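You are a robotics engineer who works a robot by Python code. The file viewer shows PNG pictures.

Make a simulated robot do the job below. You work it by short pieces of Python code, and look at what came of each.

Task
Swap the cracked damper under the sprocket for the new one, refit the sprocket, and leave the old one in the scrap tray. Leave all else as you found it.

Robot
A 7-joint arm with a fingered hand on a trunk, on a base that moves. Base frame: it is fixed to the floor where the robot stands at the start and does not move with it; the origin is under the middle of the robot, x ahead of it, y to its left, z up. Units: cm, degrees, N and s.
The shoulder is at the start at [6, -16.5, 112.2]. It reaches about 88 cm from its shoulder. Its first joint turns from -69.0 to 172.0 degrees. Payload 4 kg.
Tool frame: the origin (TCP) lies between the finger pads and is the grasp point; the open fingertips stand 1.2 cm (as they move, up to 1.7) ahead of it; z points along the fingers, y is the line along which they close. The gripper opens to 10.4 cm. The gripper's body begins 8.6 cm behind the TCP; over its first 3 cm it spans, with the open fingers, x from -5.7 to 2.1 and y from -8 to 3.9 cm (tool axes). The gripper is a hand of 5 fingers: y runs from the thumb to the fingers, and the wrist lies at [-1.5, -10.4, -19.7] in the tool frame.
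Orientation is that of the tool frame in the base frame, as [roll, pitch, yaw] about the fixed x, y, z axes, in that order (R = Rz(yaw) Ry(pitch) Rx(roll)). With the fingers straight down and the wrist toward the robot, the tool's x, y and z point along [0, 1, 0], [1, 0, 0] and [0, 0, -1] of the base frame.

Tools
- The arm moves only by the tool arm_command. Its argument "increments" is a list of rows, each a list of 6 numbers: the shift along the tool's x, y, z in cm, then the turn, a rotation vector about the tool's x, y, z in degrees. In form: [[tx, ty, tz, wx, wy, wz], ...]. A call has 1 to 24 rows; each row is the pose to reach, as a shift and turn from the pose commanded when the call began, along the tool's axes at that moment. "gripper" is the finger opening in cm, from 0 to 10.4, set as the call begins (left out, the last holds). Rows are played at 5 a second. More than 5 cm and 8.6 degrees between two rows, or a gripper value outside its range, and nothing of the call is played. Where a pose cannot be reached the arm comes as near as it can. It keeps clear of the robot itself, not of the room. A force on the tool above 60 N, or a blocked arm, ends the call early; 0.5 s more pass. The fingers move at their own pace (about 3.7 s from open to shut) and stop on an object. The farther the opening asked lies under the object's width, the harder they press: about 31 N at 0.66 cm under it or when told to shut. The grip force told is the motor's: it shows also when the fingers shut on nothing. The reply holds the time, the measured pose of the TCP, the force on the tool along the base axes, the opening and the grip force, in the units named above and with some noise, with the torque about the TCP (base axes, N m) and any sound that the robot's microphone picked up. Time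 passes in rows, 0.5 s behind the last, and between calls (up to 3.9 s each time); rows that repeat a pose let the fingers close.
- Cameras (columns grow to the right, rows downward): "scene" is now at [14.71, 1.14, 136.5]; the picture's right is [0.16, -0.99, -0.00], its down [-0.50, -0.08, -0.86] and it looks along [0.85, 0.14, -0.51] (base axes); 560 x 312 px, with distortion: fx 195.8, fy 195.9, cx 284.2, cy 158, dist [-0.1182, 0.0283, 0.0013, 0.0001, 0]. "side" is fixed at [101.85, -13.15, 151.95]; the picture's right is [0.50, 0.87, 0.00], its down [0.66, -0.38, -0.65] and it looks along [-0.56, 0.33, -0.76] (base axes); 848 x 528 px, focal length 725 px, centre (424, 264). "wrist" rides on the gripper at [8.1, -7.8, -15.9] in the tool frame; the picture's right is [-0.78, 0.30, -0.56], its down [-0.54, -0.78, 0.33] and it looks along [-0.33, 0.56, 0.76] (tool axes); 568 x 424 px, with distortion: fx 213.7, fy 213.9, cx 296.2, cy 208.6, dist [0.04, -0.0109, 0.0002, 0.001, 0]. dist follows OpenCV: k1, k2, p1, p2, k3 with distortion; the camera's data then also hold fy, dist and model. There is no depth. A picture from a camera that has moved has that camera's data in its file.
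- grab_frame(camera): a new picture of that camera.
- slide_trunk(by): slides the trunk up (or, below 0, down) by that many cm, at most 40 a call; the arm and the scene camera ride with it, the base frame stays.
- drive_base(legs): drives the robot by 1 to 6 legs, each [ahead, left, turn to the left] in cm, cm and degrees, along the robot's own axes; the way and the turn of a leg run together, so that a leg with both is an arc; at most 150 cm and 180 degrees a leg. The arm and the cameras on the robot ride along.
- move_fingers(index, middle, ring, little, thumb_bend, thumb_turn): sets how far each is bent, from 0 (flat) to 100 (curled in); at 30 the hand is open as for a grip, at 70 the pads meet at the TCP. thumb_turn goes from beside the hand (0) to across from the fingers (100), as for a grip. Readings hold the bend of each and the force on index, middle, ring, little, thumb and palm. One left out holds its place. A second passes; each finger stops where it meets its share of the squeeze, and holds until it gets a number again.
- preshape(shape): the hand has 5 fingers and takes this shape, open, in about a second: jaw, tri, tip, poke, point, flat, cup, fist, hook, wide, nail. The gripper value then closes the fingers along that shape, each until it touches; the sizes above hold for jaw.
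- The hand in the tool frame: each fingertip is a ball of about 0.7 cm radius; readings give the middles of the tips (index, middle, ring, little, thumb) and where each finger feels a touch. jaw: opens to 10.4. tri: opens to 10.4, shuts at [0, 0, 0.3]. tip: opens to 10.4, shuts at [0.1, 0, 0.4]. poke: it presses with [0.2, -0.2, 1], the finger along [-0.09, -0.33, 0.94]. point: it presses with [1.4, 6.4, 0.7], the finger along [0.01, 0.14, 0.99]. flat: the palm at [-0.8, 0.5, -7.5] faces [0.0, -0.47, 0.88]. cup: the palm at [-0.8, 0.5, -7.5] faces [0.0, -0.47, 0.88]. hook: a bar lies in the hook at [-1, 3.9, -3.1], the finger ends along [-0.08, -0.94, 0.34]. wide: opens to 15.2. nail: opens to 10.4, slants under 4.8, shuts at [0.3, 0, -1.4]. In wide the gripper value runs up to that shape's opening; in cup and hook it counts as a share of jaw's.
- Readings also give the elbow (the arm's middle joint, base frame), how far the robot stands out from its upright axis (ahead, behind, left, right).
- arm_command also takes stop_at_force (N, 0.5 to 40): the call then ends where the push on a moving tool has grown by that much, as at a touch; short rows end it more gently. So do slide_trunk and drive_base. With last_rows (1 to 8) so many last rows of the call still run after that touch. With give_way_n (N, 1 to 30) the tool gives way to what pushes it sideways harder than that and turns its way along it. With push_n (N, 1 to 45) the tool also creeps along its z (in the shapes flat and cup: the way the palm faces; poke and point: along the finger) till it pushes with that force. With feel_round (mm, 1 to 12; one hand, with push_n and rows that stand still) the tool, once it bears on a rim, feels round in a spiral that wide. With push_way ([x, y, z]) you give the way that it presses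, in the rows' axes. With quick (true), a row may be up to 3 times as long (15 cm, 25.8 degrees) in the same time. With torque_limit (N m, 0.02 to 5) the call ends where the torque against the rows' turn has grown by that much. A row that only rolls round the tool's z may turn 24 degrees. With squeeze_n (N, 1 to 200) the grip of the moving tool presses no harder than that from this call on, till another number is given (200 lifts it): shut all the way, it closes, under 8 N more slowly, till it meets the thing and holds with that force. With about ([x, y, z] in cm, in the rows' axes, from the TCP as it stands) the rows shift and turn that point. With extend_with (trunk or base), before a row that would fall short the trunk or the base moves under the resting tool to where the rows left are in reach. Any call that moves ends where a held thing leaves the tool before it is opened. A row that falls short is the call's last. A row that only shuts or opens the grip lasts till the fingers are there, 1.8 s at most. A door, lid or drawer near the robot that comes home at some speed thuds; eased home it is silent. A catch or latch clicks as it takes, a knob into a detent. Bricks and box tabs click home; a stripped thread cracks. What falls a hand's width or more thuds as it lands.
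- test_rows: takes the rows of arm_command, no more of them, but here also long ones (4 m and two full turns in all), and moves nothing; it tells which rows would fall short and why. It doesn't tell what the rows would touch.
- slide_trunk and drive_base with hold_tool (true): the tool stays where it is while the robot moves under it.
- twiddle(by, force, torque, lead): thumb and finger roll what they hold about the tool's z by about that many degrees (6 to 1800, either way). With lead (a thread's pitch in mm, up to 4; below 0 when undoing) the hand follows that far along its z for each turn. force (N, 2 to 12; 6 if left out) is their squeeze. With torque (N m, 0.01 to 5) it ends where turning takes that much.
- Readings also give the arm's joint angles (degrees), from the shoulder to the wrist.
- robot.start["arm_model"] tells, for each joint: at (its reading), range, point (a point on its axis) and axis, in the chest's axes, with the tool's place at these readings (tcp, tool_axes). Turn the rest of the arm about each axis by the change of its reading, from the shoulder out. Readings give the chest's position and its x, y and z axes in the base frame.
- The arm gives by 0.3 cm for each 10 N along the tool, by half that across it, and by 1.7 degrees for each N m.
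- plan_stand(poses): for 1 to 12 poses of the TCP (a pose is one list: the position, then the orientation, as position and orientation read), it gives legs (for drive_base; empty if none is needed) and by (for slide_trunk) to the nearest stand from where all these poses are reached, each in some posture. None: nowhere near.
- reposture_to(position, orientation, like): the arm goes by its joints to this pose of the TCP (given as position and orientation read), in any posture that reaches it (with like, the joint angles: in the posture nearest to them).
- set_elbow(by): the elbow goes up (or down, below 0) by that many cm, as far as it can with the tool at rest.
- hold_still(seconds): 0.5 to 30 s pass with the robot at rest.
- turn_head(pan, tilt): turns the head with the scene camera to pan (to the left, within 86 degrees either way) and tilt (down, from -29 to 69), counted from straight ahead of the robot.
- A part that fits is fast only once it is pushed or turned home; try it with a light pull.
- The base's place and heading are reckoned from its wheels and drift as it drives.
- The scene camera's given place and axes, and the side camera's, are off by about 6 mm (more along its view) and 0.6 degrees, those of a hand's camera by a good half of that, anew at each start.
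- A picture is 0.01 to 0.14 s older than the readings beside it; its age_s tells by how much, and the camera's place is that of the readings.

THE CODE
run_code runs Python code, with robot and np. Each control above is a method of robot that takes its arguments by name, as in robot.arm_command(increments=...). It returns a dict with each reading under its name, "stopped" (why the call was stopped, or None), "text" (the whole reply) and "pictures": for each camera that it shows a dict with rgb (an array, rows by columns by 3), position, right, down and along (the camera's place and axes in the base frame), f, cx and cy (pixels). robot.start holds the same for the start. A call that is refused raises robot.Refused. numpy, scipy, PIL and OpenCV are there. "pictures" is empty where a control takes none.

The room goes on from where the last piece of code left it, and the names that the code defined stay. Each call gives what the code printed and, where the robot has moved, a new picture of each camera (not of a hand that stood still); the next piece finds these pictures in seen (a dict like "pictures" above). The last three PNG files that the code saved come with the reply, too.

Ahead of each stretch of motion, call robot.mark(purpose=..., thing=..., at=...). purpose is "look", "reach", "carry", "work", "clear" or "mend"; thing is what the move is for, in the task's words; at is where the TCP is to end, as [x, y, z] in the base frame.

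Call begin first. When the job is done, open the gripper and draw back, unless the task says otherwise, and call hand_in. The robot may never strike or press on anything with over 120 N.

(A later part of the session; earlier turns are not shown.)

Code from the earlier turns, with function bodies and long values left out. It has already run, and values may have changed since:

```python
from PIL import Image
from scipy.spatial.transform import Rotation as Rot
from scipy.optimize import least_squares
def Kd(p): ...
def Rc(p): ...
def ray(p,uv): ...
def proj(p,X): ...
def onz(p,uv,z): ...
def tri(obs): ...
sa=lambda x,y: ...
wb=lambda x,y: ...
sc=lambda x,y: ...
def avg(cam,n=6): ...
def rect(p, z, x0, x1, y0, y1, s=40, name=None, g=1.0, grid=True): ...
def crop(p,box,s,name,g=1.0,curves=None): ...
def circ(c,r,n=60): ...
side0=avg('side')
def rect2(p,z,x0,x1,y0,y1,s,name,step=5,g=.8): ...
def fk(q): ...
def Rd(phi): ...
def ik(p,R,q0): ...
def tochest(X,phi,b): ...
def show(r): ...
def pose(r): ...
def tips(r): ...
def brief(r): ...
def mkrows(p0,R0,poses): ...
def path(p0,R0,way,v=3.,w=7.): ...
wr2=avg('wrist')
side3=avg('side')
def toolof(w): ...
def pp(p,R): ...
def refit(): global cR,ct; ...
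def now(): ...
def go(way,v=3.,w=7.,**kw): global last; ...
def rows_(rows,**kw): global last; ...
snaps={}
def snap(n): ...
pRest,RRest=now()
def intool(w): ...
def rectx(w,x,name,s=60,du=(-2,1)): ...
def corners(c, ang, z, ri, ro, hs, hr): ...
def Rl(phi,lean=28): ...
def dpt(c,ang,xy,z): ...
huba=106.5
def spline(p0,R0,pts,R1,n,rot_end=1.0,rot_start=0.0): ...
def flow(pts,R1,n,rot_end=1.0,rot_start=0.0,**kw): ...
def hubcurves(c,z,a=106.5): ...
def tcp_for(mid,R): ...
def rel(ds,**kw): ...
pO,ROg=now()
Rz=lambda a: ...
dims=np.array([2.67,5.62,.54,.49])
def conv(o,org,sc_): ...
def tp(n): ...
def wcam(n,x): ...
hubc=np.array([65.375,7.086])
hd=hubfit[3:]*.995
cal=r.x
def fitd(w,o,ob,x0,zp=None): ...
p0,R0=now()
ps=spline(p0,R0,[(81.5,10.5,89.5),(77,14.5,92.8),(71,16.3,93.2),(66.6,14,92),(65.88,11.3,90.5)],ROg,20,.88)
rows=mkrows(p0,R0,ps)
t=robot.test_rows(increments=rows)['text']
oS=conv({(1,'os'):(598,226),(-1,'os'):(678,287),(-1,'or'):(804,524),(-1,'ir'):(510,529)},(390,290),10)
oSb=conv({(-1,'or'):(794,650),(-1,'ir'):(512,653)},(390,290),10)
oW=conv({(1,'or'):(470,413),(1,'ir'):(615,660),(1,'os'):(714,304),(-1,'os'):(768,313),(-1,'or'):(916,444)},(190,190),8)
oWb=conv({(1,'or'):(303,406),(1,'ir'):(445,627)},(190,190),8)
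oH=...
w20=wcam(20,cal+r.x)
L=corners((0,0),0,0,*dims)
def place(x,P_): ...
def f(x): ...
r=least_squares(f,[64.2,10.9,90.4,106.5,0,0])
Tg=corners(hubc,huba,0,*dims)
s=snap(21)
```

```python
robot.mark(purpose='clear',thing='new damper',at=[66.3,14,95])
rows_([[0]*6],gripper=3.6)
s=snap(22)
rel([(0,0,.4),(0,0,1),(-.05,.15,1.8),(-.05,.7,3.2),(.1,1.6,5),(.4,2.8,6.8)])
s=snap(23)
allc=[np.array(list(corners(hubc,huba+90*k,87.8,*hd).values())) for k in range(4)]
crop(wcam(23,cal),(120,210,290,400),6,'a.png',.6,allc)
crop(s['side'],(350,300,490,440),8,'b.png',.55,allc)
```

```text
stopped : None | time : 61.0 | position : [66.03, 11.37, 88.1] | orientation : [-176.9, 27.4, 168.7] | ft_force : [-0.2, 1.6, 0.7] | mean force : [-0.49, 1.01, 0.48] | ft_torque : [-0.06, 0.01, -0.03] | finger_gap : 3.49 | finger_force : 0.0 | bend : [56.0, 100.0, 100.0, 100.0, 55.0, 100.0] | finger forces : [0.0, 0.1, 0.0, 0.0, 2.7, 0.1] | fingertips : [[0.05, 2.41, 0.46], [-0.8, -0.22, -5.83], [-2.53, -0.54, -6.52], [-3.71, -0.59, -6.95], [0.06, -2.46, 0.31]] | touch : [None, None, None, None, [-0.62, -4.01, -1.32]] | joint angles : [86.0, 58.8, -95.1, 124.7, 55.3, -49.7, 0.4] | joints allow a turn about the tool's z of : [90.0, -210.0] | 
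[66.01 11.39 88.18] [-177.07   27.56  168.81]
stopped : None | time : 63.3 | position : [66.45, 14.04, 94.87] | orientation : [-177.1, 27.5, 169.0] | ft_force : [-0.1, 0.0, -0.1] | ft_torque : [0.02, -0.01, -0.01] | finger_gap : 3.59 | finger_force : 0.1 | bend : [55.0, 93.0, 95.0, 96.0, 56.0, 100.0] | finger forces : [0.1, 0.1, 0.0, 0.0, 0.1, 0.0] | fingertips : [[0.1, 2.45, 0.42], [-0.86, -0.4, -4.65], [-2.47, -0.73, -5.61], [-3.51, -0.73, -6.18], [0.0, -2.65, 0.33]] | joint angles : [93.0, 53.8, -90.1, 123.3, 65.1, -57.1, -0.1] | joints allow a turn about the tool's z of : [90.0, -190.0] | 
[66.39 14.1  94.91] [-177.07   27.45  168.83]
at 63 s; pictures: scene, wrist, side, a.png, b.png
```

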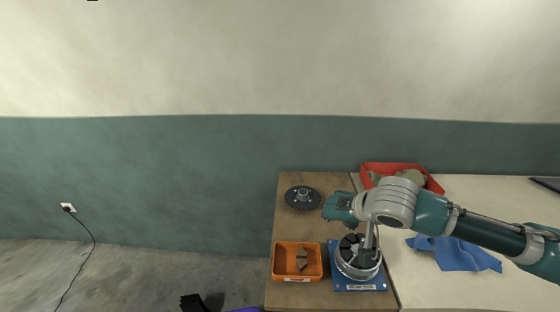

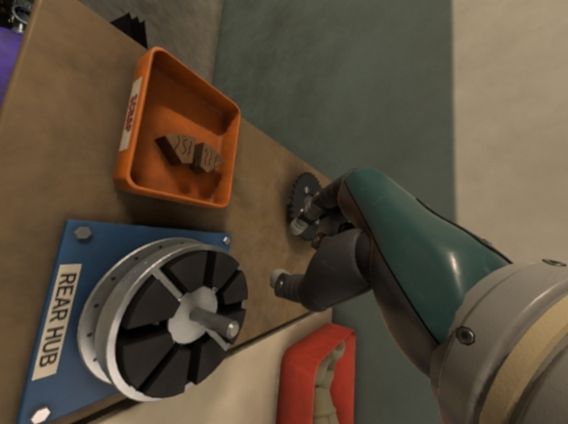

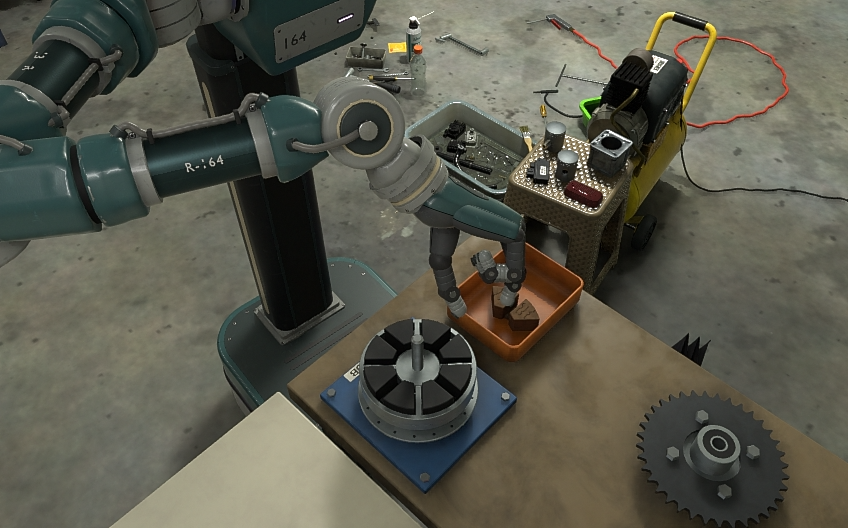

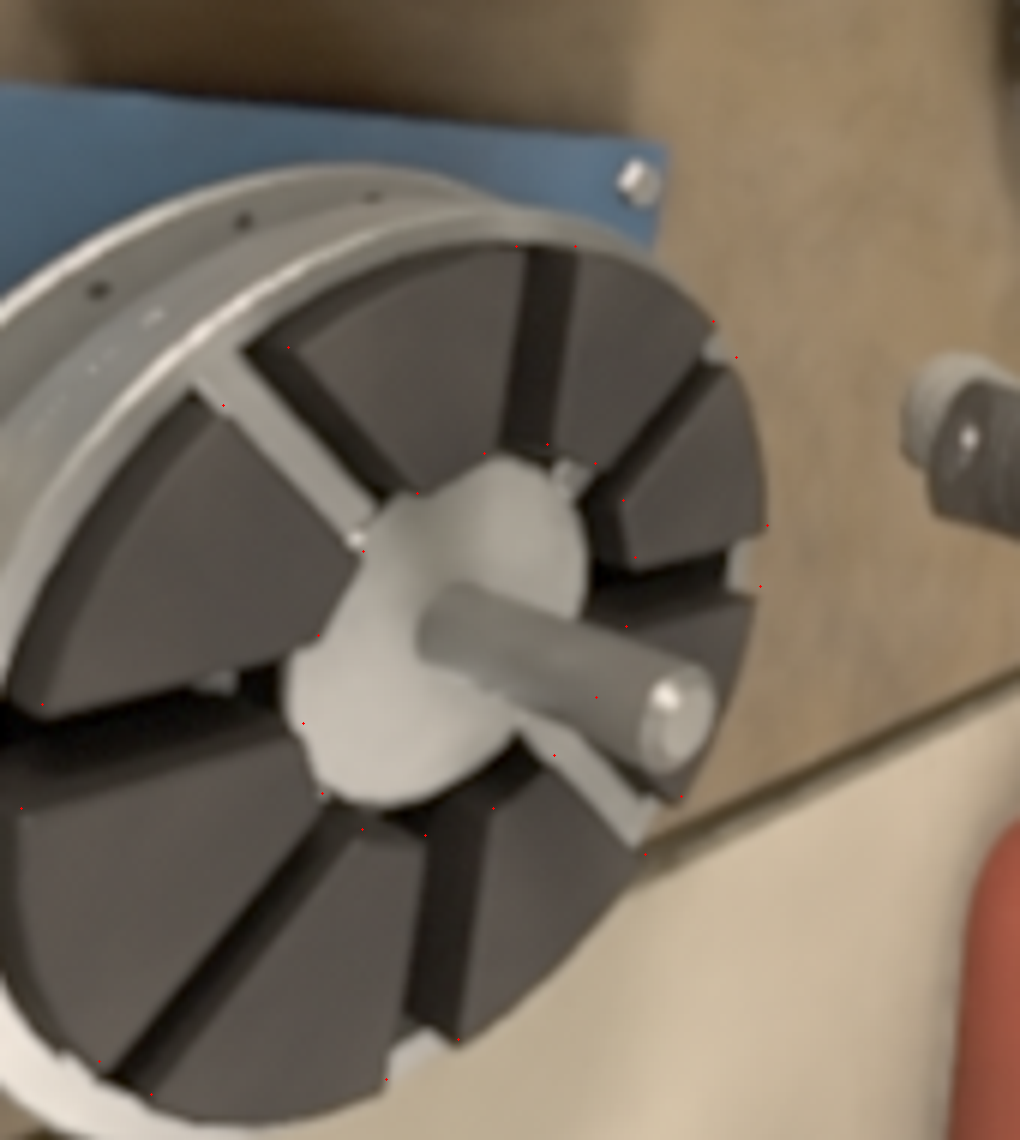

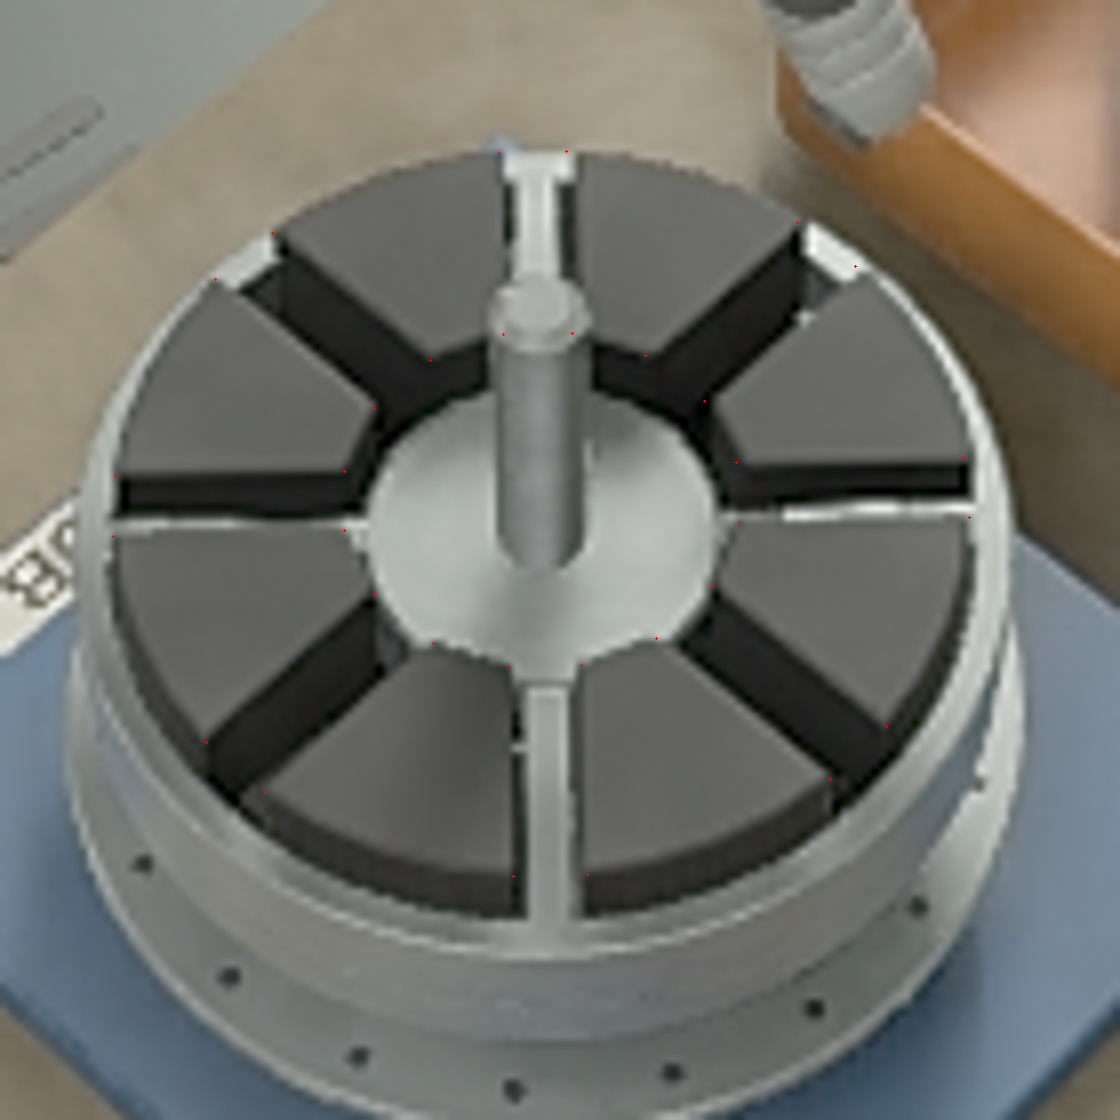

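```python
gS=np.array([87.05,29.52,84.8])+RRest@np.array([-.15,.1,0])
robot.mark(purpose='reach',thing='sprocket',at=[float(x) for x in gS])
last=robot.preshape(shape='tri');brief(last)
p0,R0=now()
ps=spline(p0,R0,[(77,22,94.5),gS+[-1.3,-1,7],gS+[0,0,3.6]],RRest,14,.85)
rows=mkrows(p0,R0,ps)
t=robot.test_rows(increments=rows)['text'];print(t)
if t.startswith('every'): rows_(rows,gripper=6.2,squeeze_n=200)
s=snap(24)
T=tips(last)
bc=np.array([87.05,29.52,84.8])+RRest@np.array([-.28,.22,0])
crop(wcam(24,cal),(170,150,370,350),6,'a.png',.7,[T[[0,1,4]],circ((bc[0],bc[1],85.3),2.1)])
crop(s['side'],(630,370,800,528),6,'b.png',.7,[T[[0,1,4]]])
crop(wr2,(170,150,370,350),6,'c.png',.7)
```

```text
stopped : None | time : 64.2 | position : [66.43, 14.05, 94.86] | orientation : [-177.1, 27.5, 169.0] | ft_force : [0.6, -0.8, -0.1] | ft_torque : [0.0, 0.0, 0.03] | finger_gap : 9.38 | finger_force : 0.1 | bend : [31.0, 36.0, 95.0, 96.0, 34.0, 98.0] | finger forces : [0.1, 0.1, 0.0, 0.0, 0.1, 0.1] | fingertips : [[0.74, 5.84, 0.22], [-0.95, 5.12, 0.45], [-2.49, -0.66, -5.48], [-3.63, -0.95, -6.16], [0.02, -5.85, 0.18]] | joint angles : [93.0, 53.8, -90.1, 123.3, 65.1, -57.1, -0.1] | 
every row is in reach
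fingertips at the last pose, as now bent (base frame): [[92.5, 32.0, 88.2], [93.0, 30.3, 88.1], [87.2, 26.9, 94.0], [87.3, 25.8, 94.7], [81.5, 27.7, 88.2]]
stopped : None | time : 67.8 | position : [87.09, 29.53, 88.43] | orientation : [179.7, 0.0, 107.4] | ft_force : [-0.8, 0.1, -0.5] | ft_torque : [-0.05, -0.02, -0.02] | finger_gap : 6.17 | finger_force : 0.0 | bend : [46.0, 46.0, 95.0, 96.0, 46.0, 100.0] | finger forces : [0.0, 0.1, 0.0, 0.0, 0.1, 0.0] | fingertips : [[0.87, 3.8, 0.37], [-0.82, 3.76, 0.36], [-2.49, -0.66, -5.48], [-3.59, -0.86, -6.21], [0.02, -3.79, 0.21]] | joint angles : [84.4, 8.8, -85.3, 52.7, 58.8, -60.3, 42.8] | joints allow a turn about the tool's z of : [50.0, -50.0] | 
[87.29 29.39 88.41] [179.62  -0.06 107.47]
at 68 s; pictures: scene, wrist, side, a.png, b.png, c.png
```

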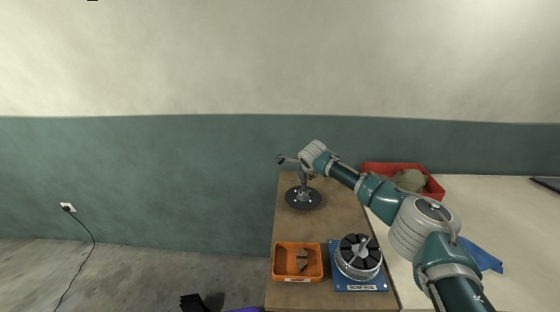

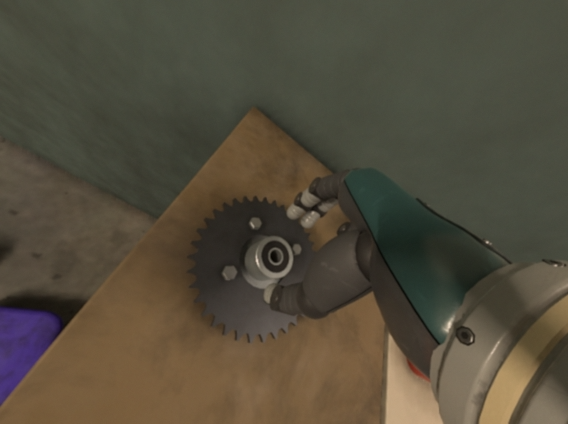

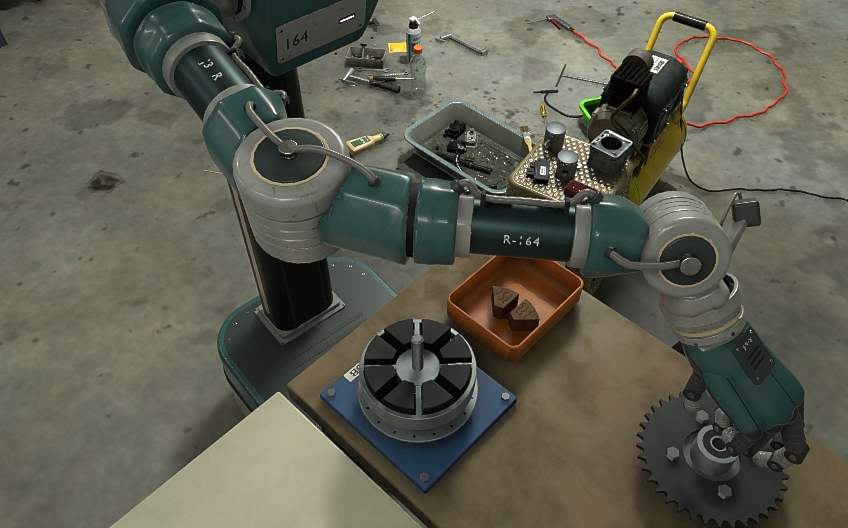

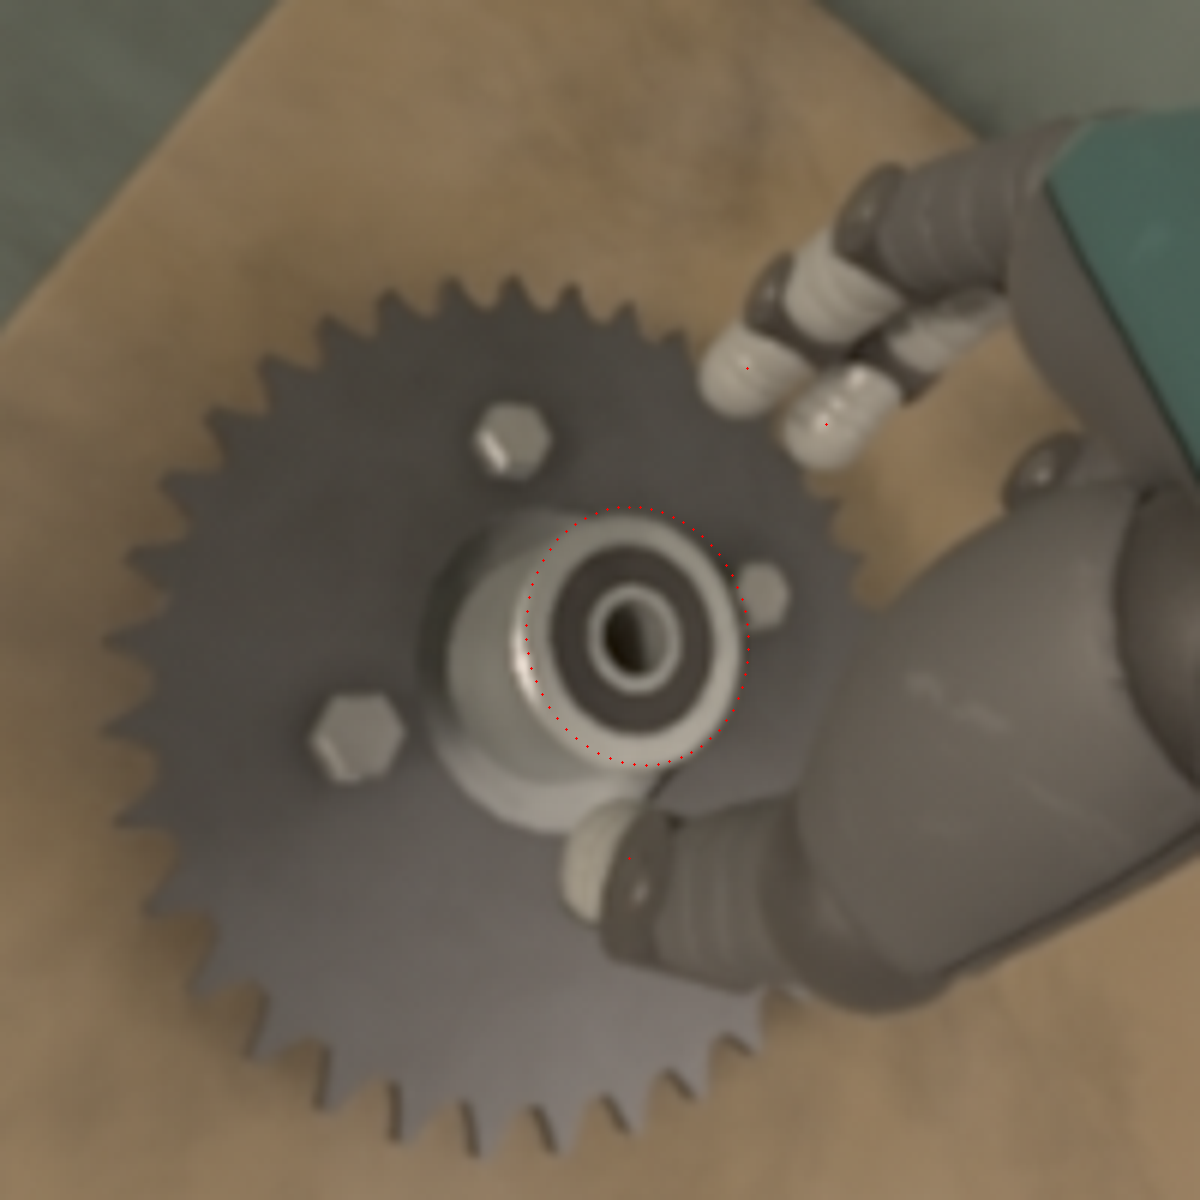

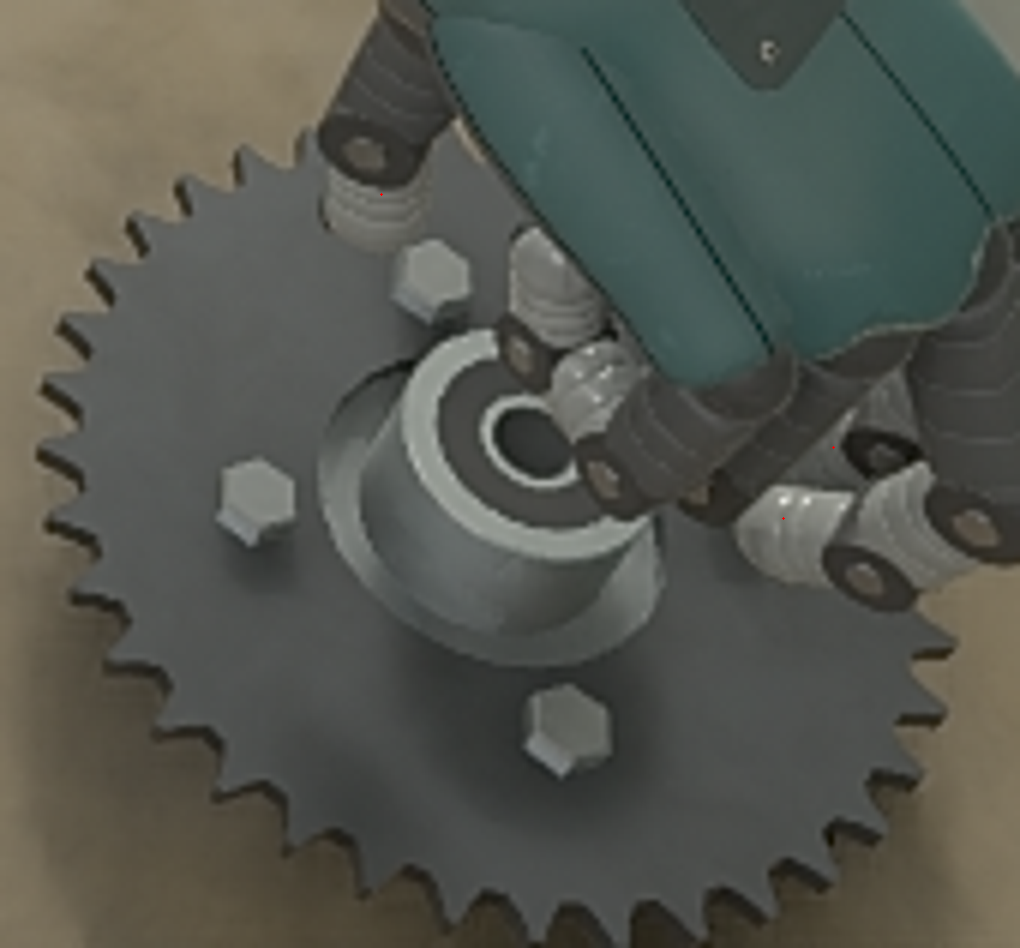

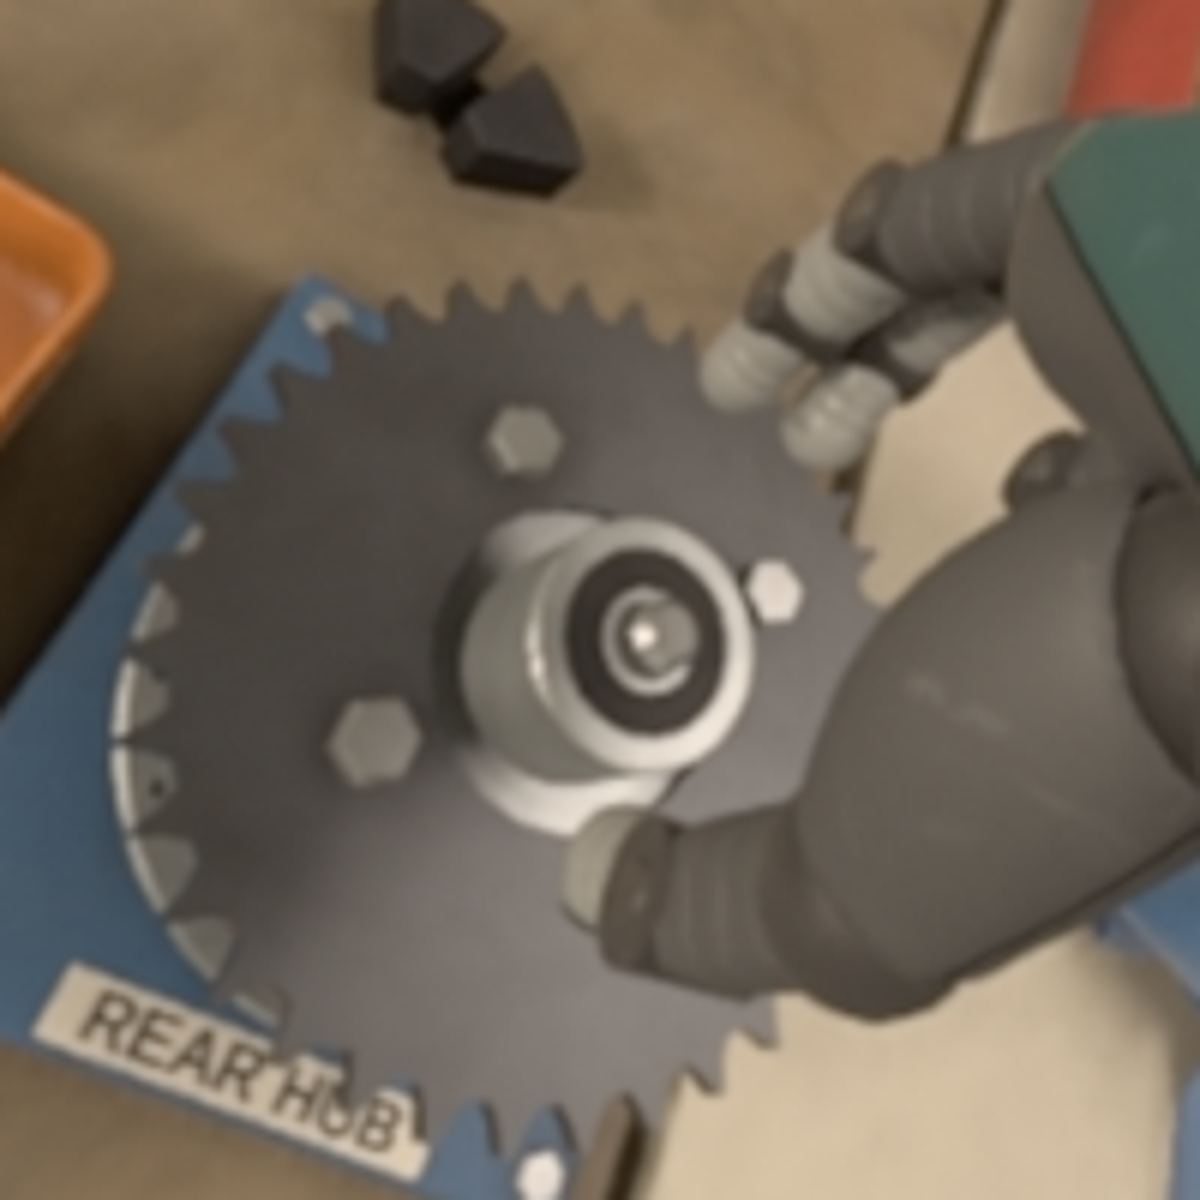

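```python
rel([(0,0,-1.2),(0,0,-2.4),(0,0,-3.2),(0,0,-3.7)])
rows_([[0]*6],gripper=0,squeeze_n=200)
s=snap(25)
crop(s['wrist'],(190,150,390,350),6,'a.png',.7)
```

```text
stopped : None | time : 69.8 | position : [87.16, 29.5, 84.62] | orientation : [179.6, 0.0, 107.4] | ft_force : [0.0, -0.3, -0.5] | ft_torque : [0.01, 0.0, 0.01] | finger_gap : 6.17 | finger_force : 0.1 | bend : [46.0, 46.0, 95.0, 96.0, 46.0, 100.0] | finger forces : [0.0, 0.1, 0.0, 0.1, 0.0, 0.0] | fingertips : [[0.87, 3.8, 0.37], [-0.82, 3.76, 0.36], [-2.49, -0.66, -5.48], [-3.59, -0.86, -6.21], [0.02, -3.79, 0.21]] | joint angles : [81.8, 8.4, -87.7, 51.6, 57.6, -56.6, 44.2] | joints allow a turn about the tool's z of : [50.0, -50.0] | 
stopped : None | time : 71.7 | position : [87.13, 29.58, 84.71] | orientation : [179.6, -0.1, 107.5] | ft_force : [0.4, 1.1, -0.2] | mean force : [0.67, 0.29, 0.1] | ft_torque : [0.0, 0.02, 0.06] | finger_gap : 3.0 | finger_force : 31.0 | bend : [58.0, 56.0, 98.0, 99.0, 58.0, 100.0] | finger forces : [14.1, 14.8, 0.1, 0.0, 27.4, 0.0] | fingertips : [[0.94, 2.31, 0.4], [-1.06, 2.47, 0.34], [-2.55, -0.67, -6.09], [-3.64, -0.7, -6.56], [-0.01, -2.28, 0.31]] | touch : [[0.62, 2.01, 0.44], [-0.97, 2.11, 0.3], None, None, [-0.11, -1.78, 0.27]] | joint angles : [81.8, 8.4, -87.7, 51.6, 57.6, -56.6, 44.2] | joints allow a turn about the tool's z of : [50.0, -50.0] | 
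[87.01 29.45 84.82] [179.63   0.03 107.47]
at 72 s; pictures: scene, wrist, side, a.png
```

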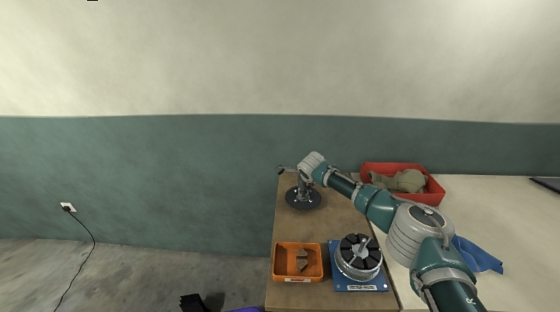

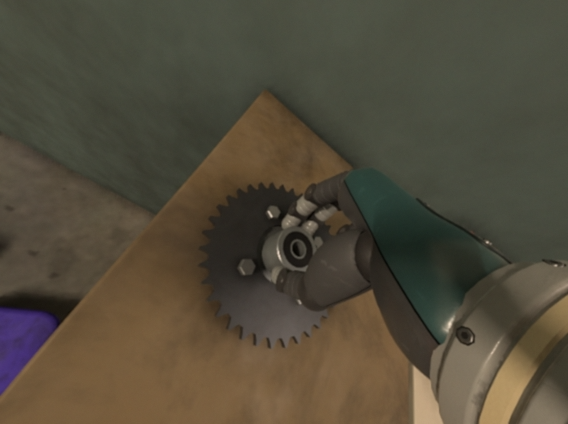

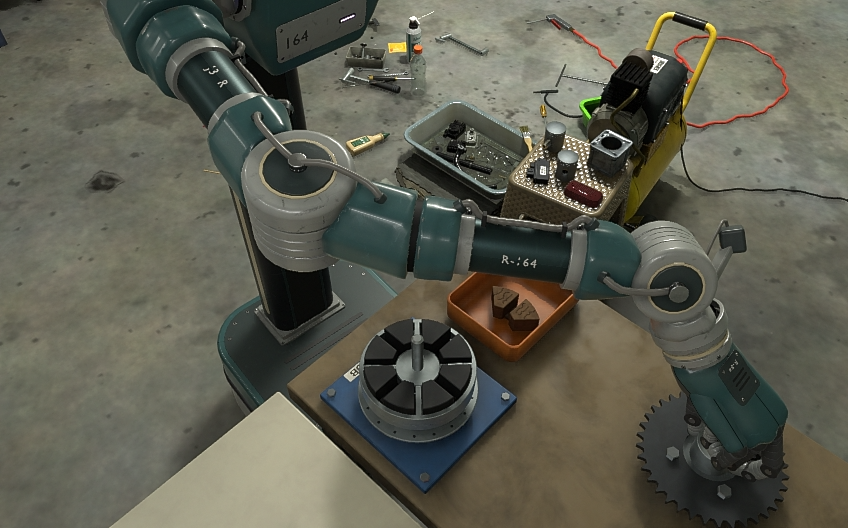

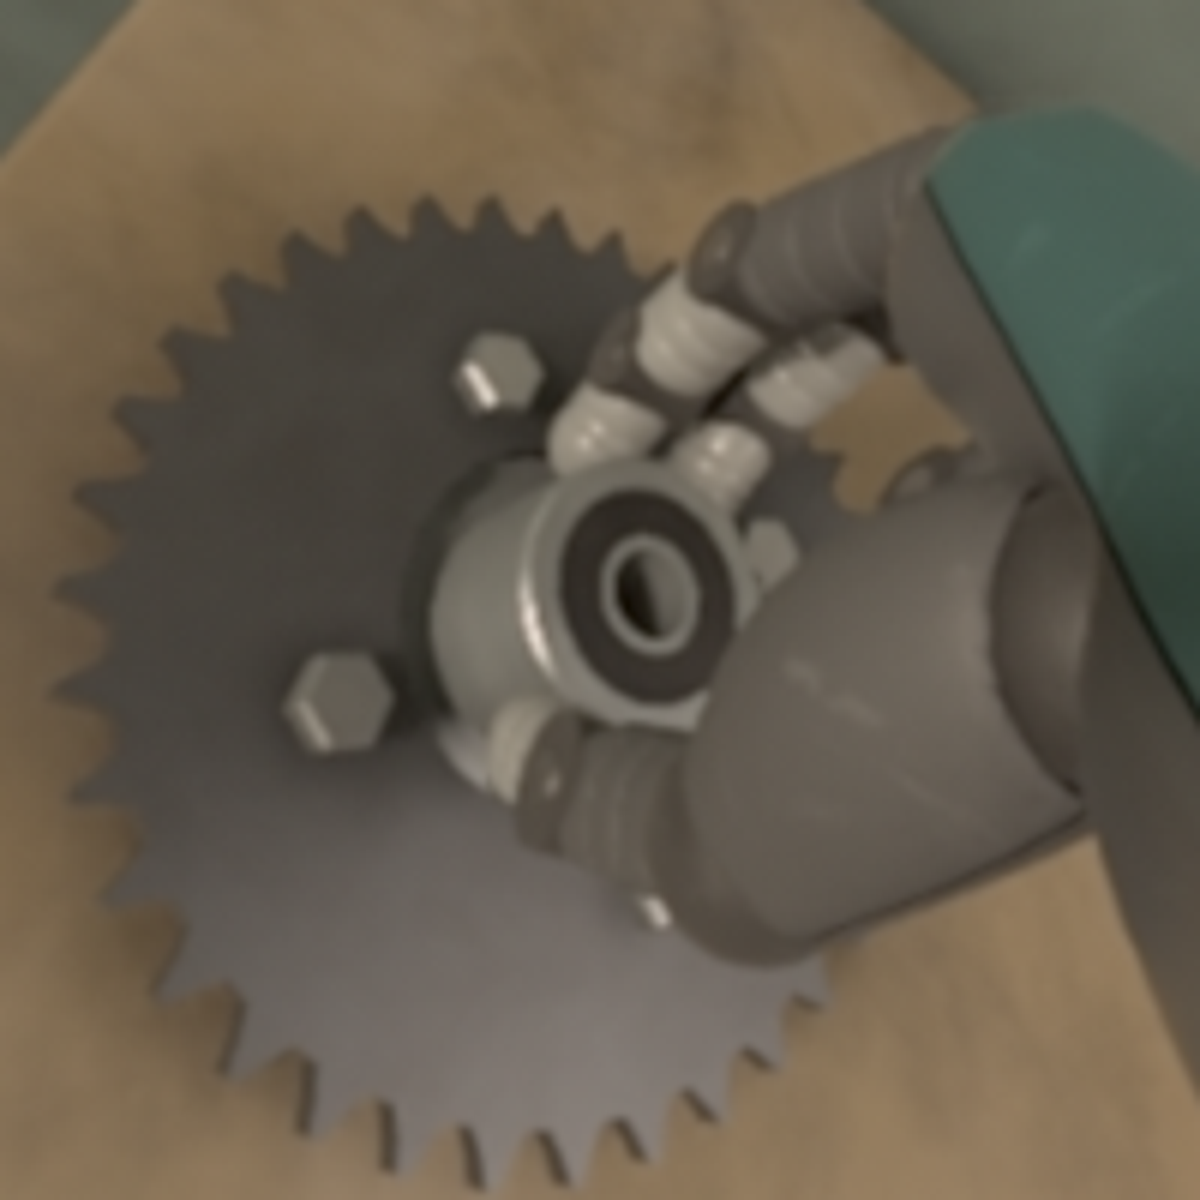

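```python
robot.mark(purpose='carry',thing='sprocket',at=[65.15,7.3,91])
p0,R0=now()
RS=Rot.from_euler('xyz',[179.7,0,107.4],degrees=True).as_matrix()
ps=[(p0+[0,0,.6],R0)]+spline(p0+[0,0,.6],R0,[(86.2,28.6,90),(80,22.3,98),(70,12.2,100.3),(66,8.1,99.7),(65.2,7.33,98.2)],RS,17)
rows_(mkrows(p0,R0,ps))
s=snap(26)
crop(s['wrist'],(130,170,350,370),5,'a.png',.7)
crop(s['side'],(320,250,520,460),5,'b.png',.7)
crop(snaps[4]['wrist'],(130,170,350,370),5,'c.png',.7)
```

```text
stopped : None | time : 75.9 | position : [65.1, 7.37, 98.29] | orientation : [179.9, 0.3, 107.3] | ft_force : [0.1, 0.6, -7.7] | ft_torque : [0.01, 0.04, -0.02] | finger_gap : 2.74 | finger_force : 30.5 | bend : [58.0, 56.0, 100.0, 100.0, 58.0, 100.0] | finger forces : [14.7, 15.7, 0.0, 0.0, 27.2, 0.1] | fingertips : [[0.89, 2.17, 0.4], [-0.95, 2.48, 0.4], [-2.52, -0.56, -6.57], [-3.61, -0.56, -7.03], [-0.01, -2.28, 0.31]] | touch : [[0.7, 1.92, 0.43], [-0.74, 2.12, 0.3], None, None, [-0.07, -1.93, 0.34]] | joint angles : [94.0, 59.9, -81.5, 126.1, 66.4, -79.6, 59.9] | joints allow a turn about the tool's z of : [120.0, -220.0] | 
[65.15  7.48 98.27] [179.93   0.33 107.31]
at 76 s; pictures: scene, wrist, side, a.png, b.png, c.png
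```

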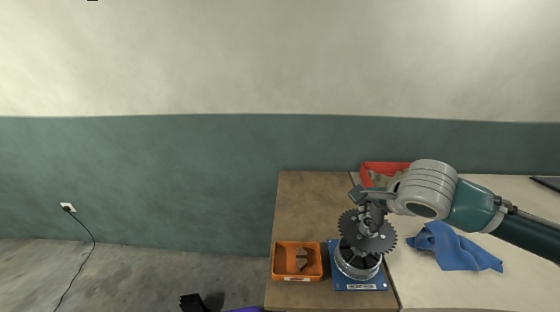

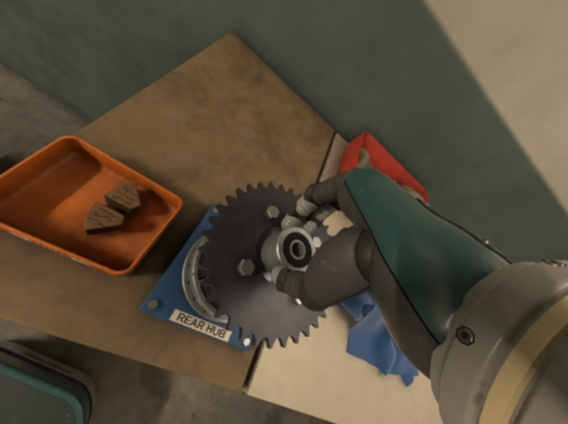

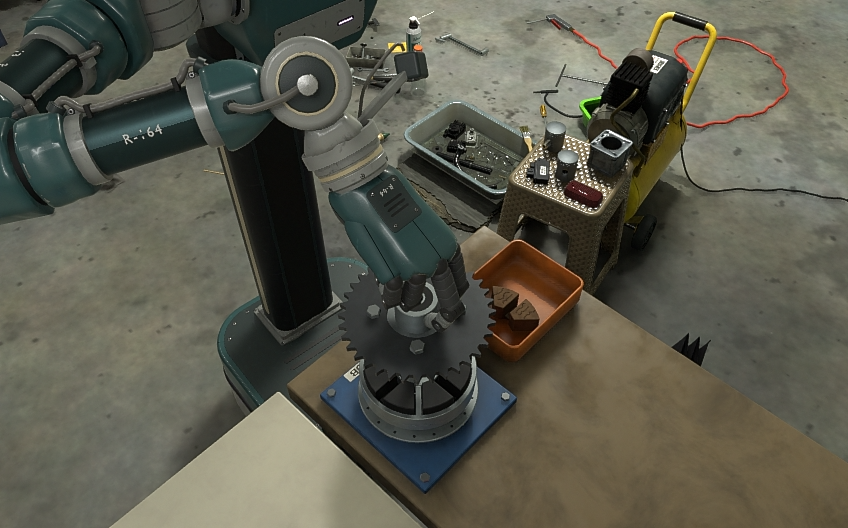

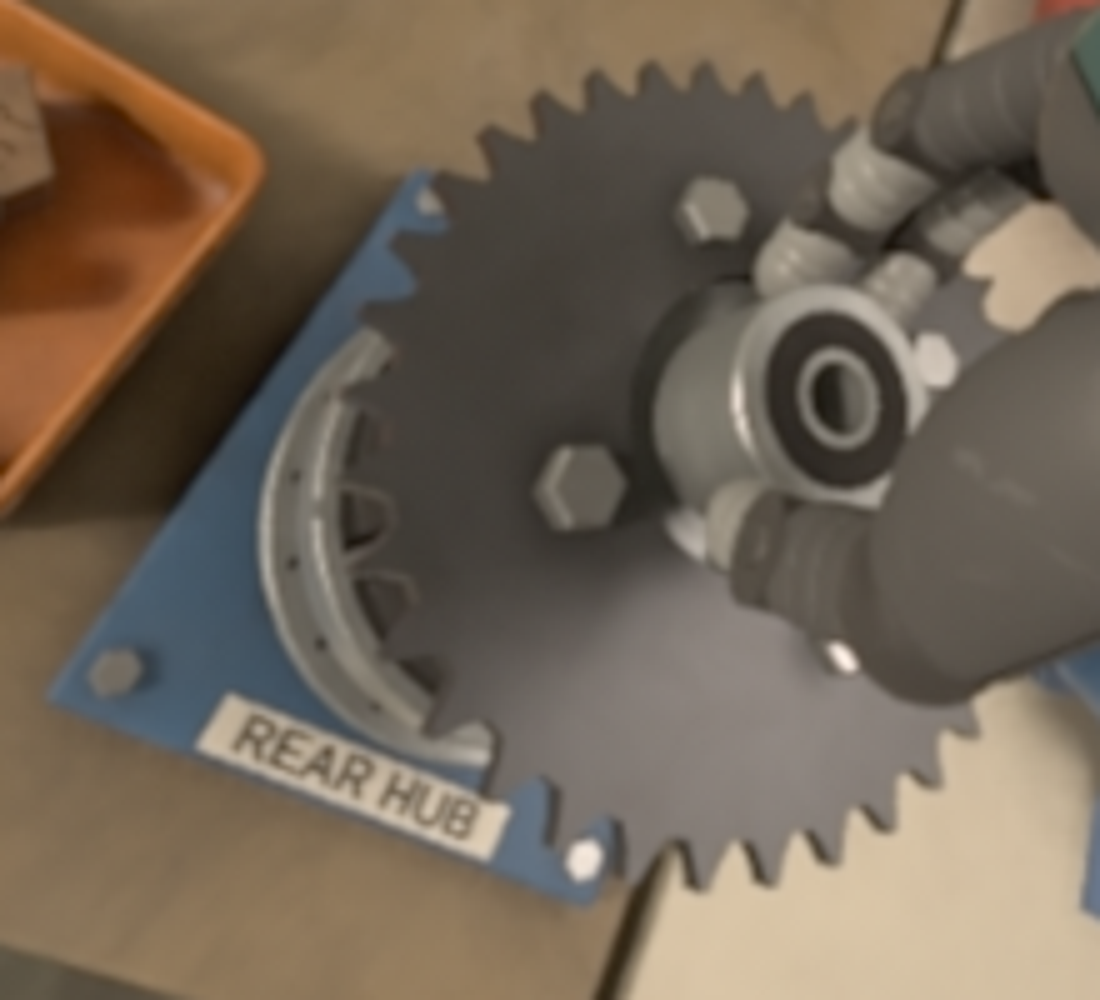

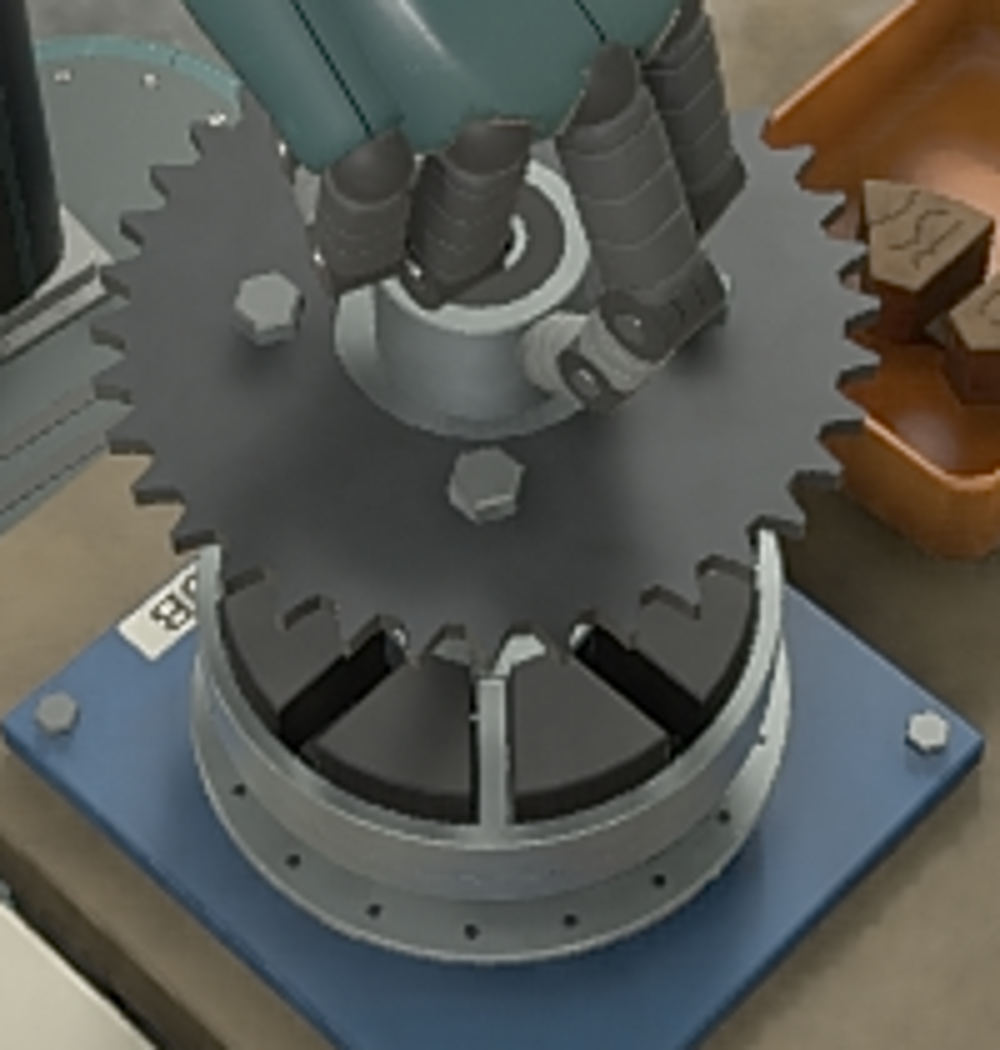

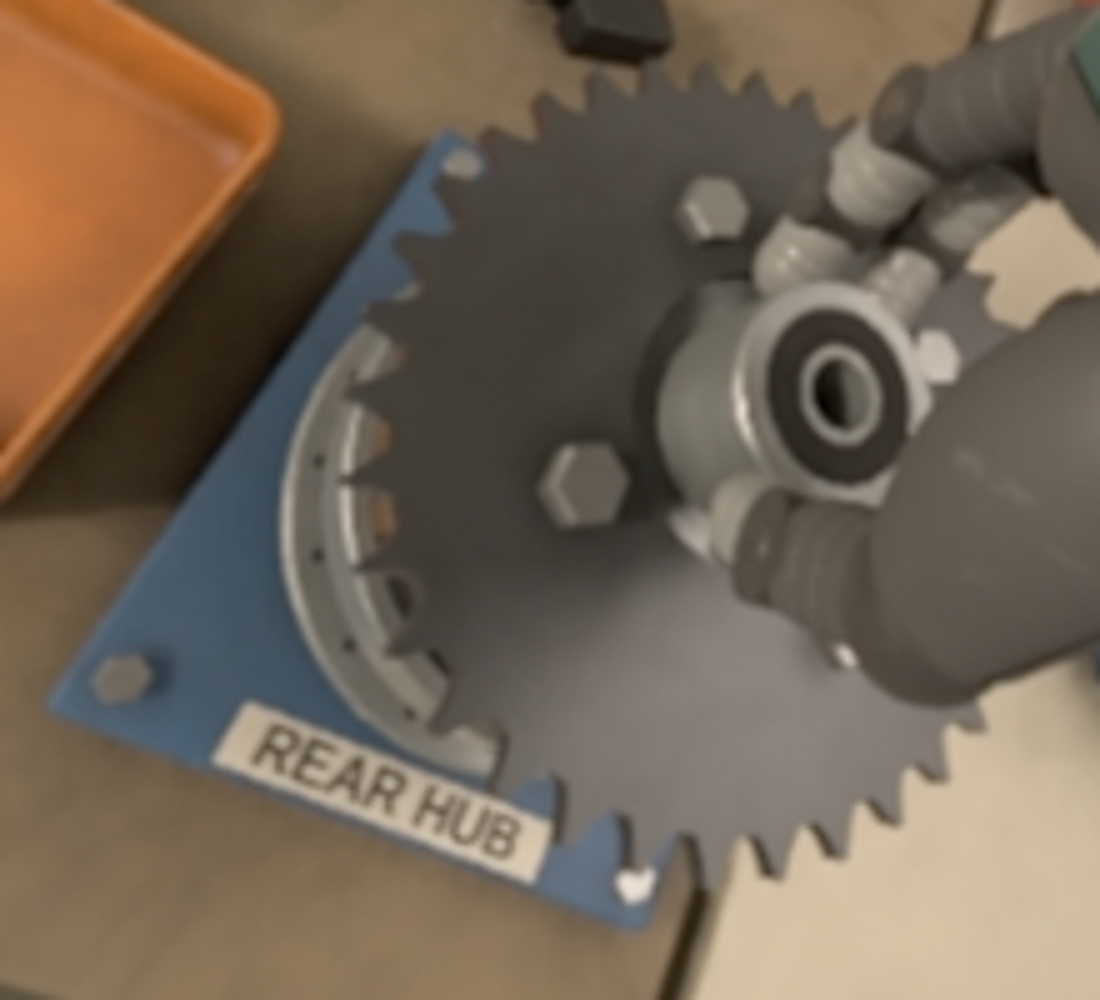

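```python
def sprocket_shift(sn,dz):
    a=np.array(rect(side3,88.95,56.5,74.5,-2,16,30,None,.7,False).convert('L'),np.float32)
    b=np.array(rect(sn,88.95+dz,56.5,74.5,-2,16,30,None,.7,False).convert('L'),np.float32)
    return a,b
B0=[onz(side0,sa(311,533),89.55),onz(side0,sa(472,670),89.55)]
B1=[onz(s['side'],(320+u/5-.5,250+v/5-.5),89.55+7.26) for u,v in ((267,302),(485,477))]
B4=[onz(snaps[4]['side'],(320+u/5-.5,260+v/5-.5),89.55+4.0) for u,v in ((278,365),(489,539))]
print(np.round(B0,2),np.round(B4,2),np.round(B1,2),sep='\n')
a,b=sprocket_shift(s['side'],7.26)
Image.fromarray(np.dstack([a,b,b]).astype(np.uint8)).resize((1080,1080),Image.BICUBIC).save('a.png')
# hub plate bolts seen from the hand, then and now
for n,uvs in ((4,((122,677),(635,884))),(26,((116,672),(584,859)))):
    w=wcam(n,cal);print(n,[onz(w,(130+u/5-.5,170+v/5-.5),81.4).round(2) for u,v in uvs],tp(n)[0].round(2))
```

```text
[[63.39  3.51 89.55]
 [68.97  5.09 89.55]]
[[63.65  3.36 93.55]
 [69.21  4.97 93.55]]
[[63.35  3.47 96.81]
 [68.9   5.08 96.81]]
4 [array([56.45, 11.34, 81.4 ]), array([60.07, -1.18, 81.4 ])] [65.16  7.32 95.  ]
26 [array([56.51, 11.34, 81.4 ]), array([60.17, -1.09, 81.4 ])] [65.12  7.42 98.28]
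at 76 s; pictures: a.png
```

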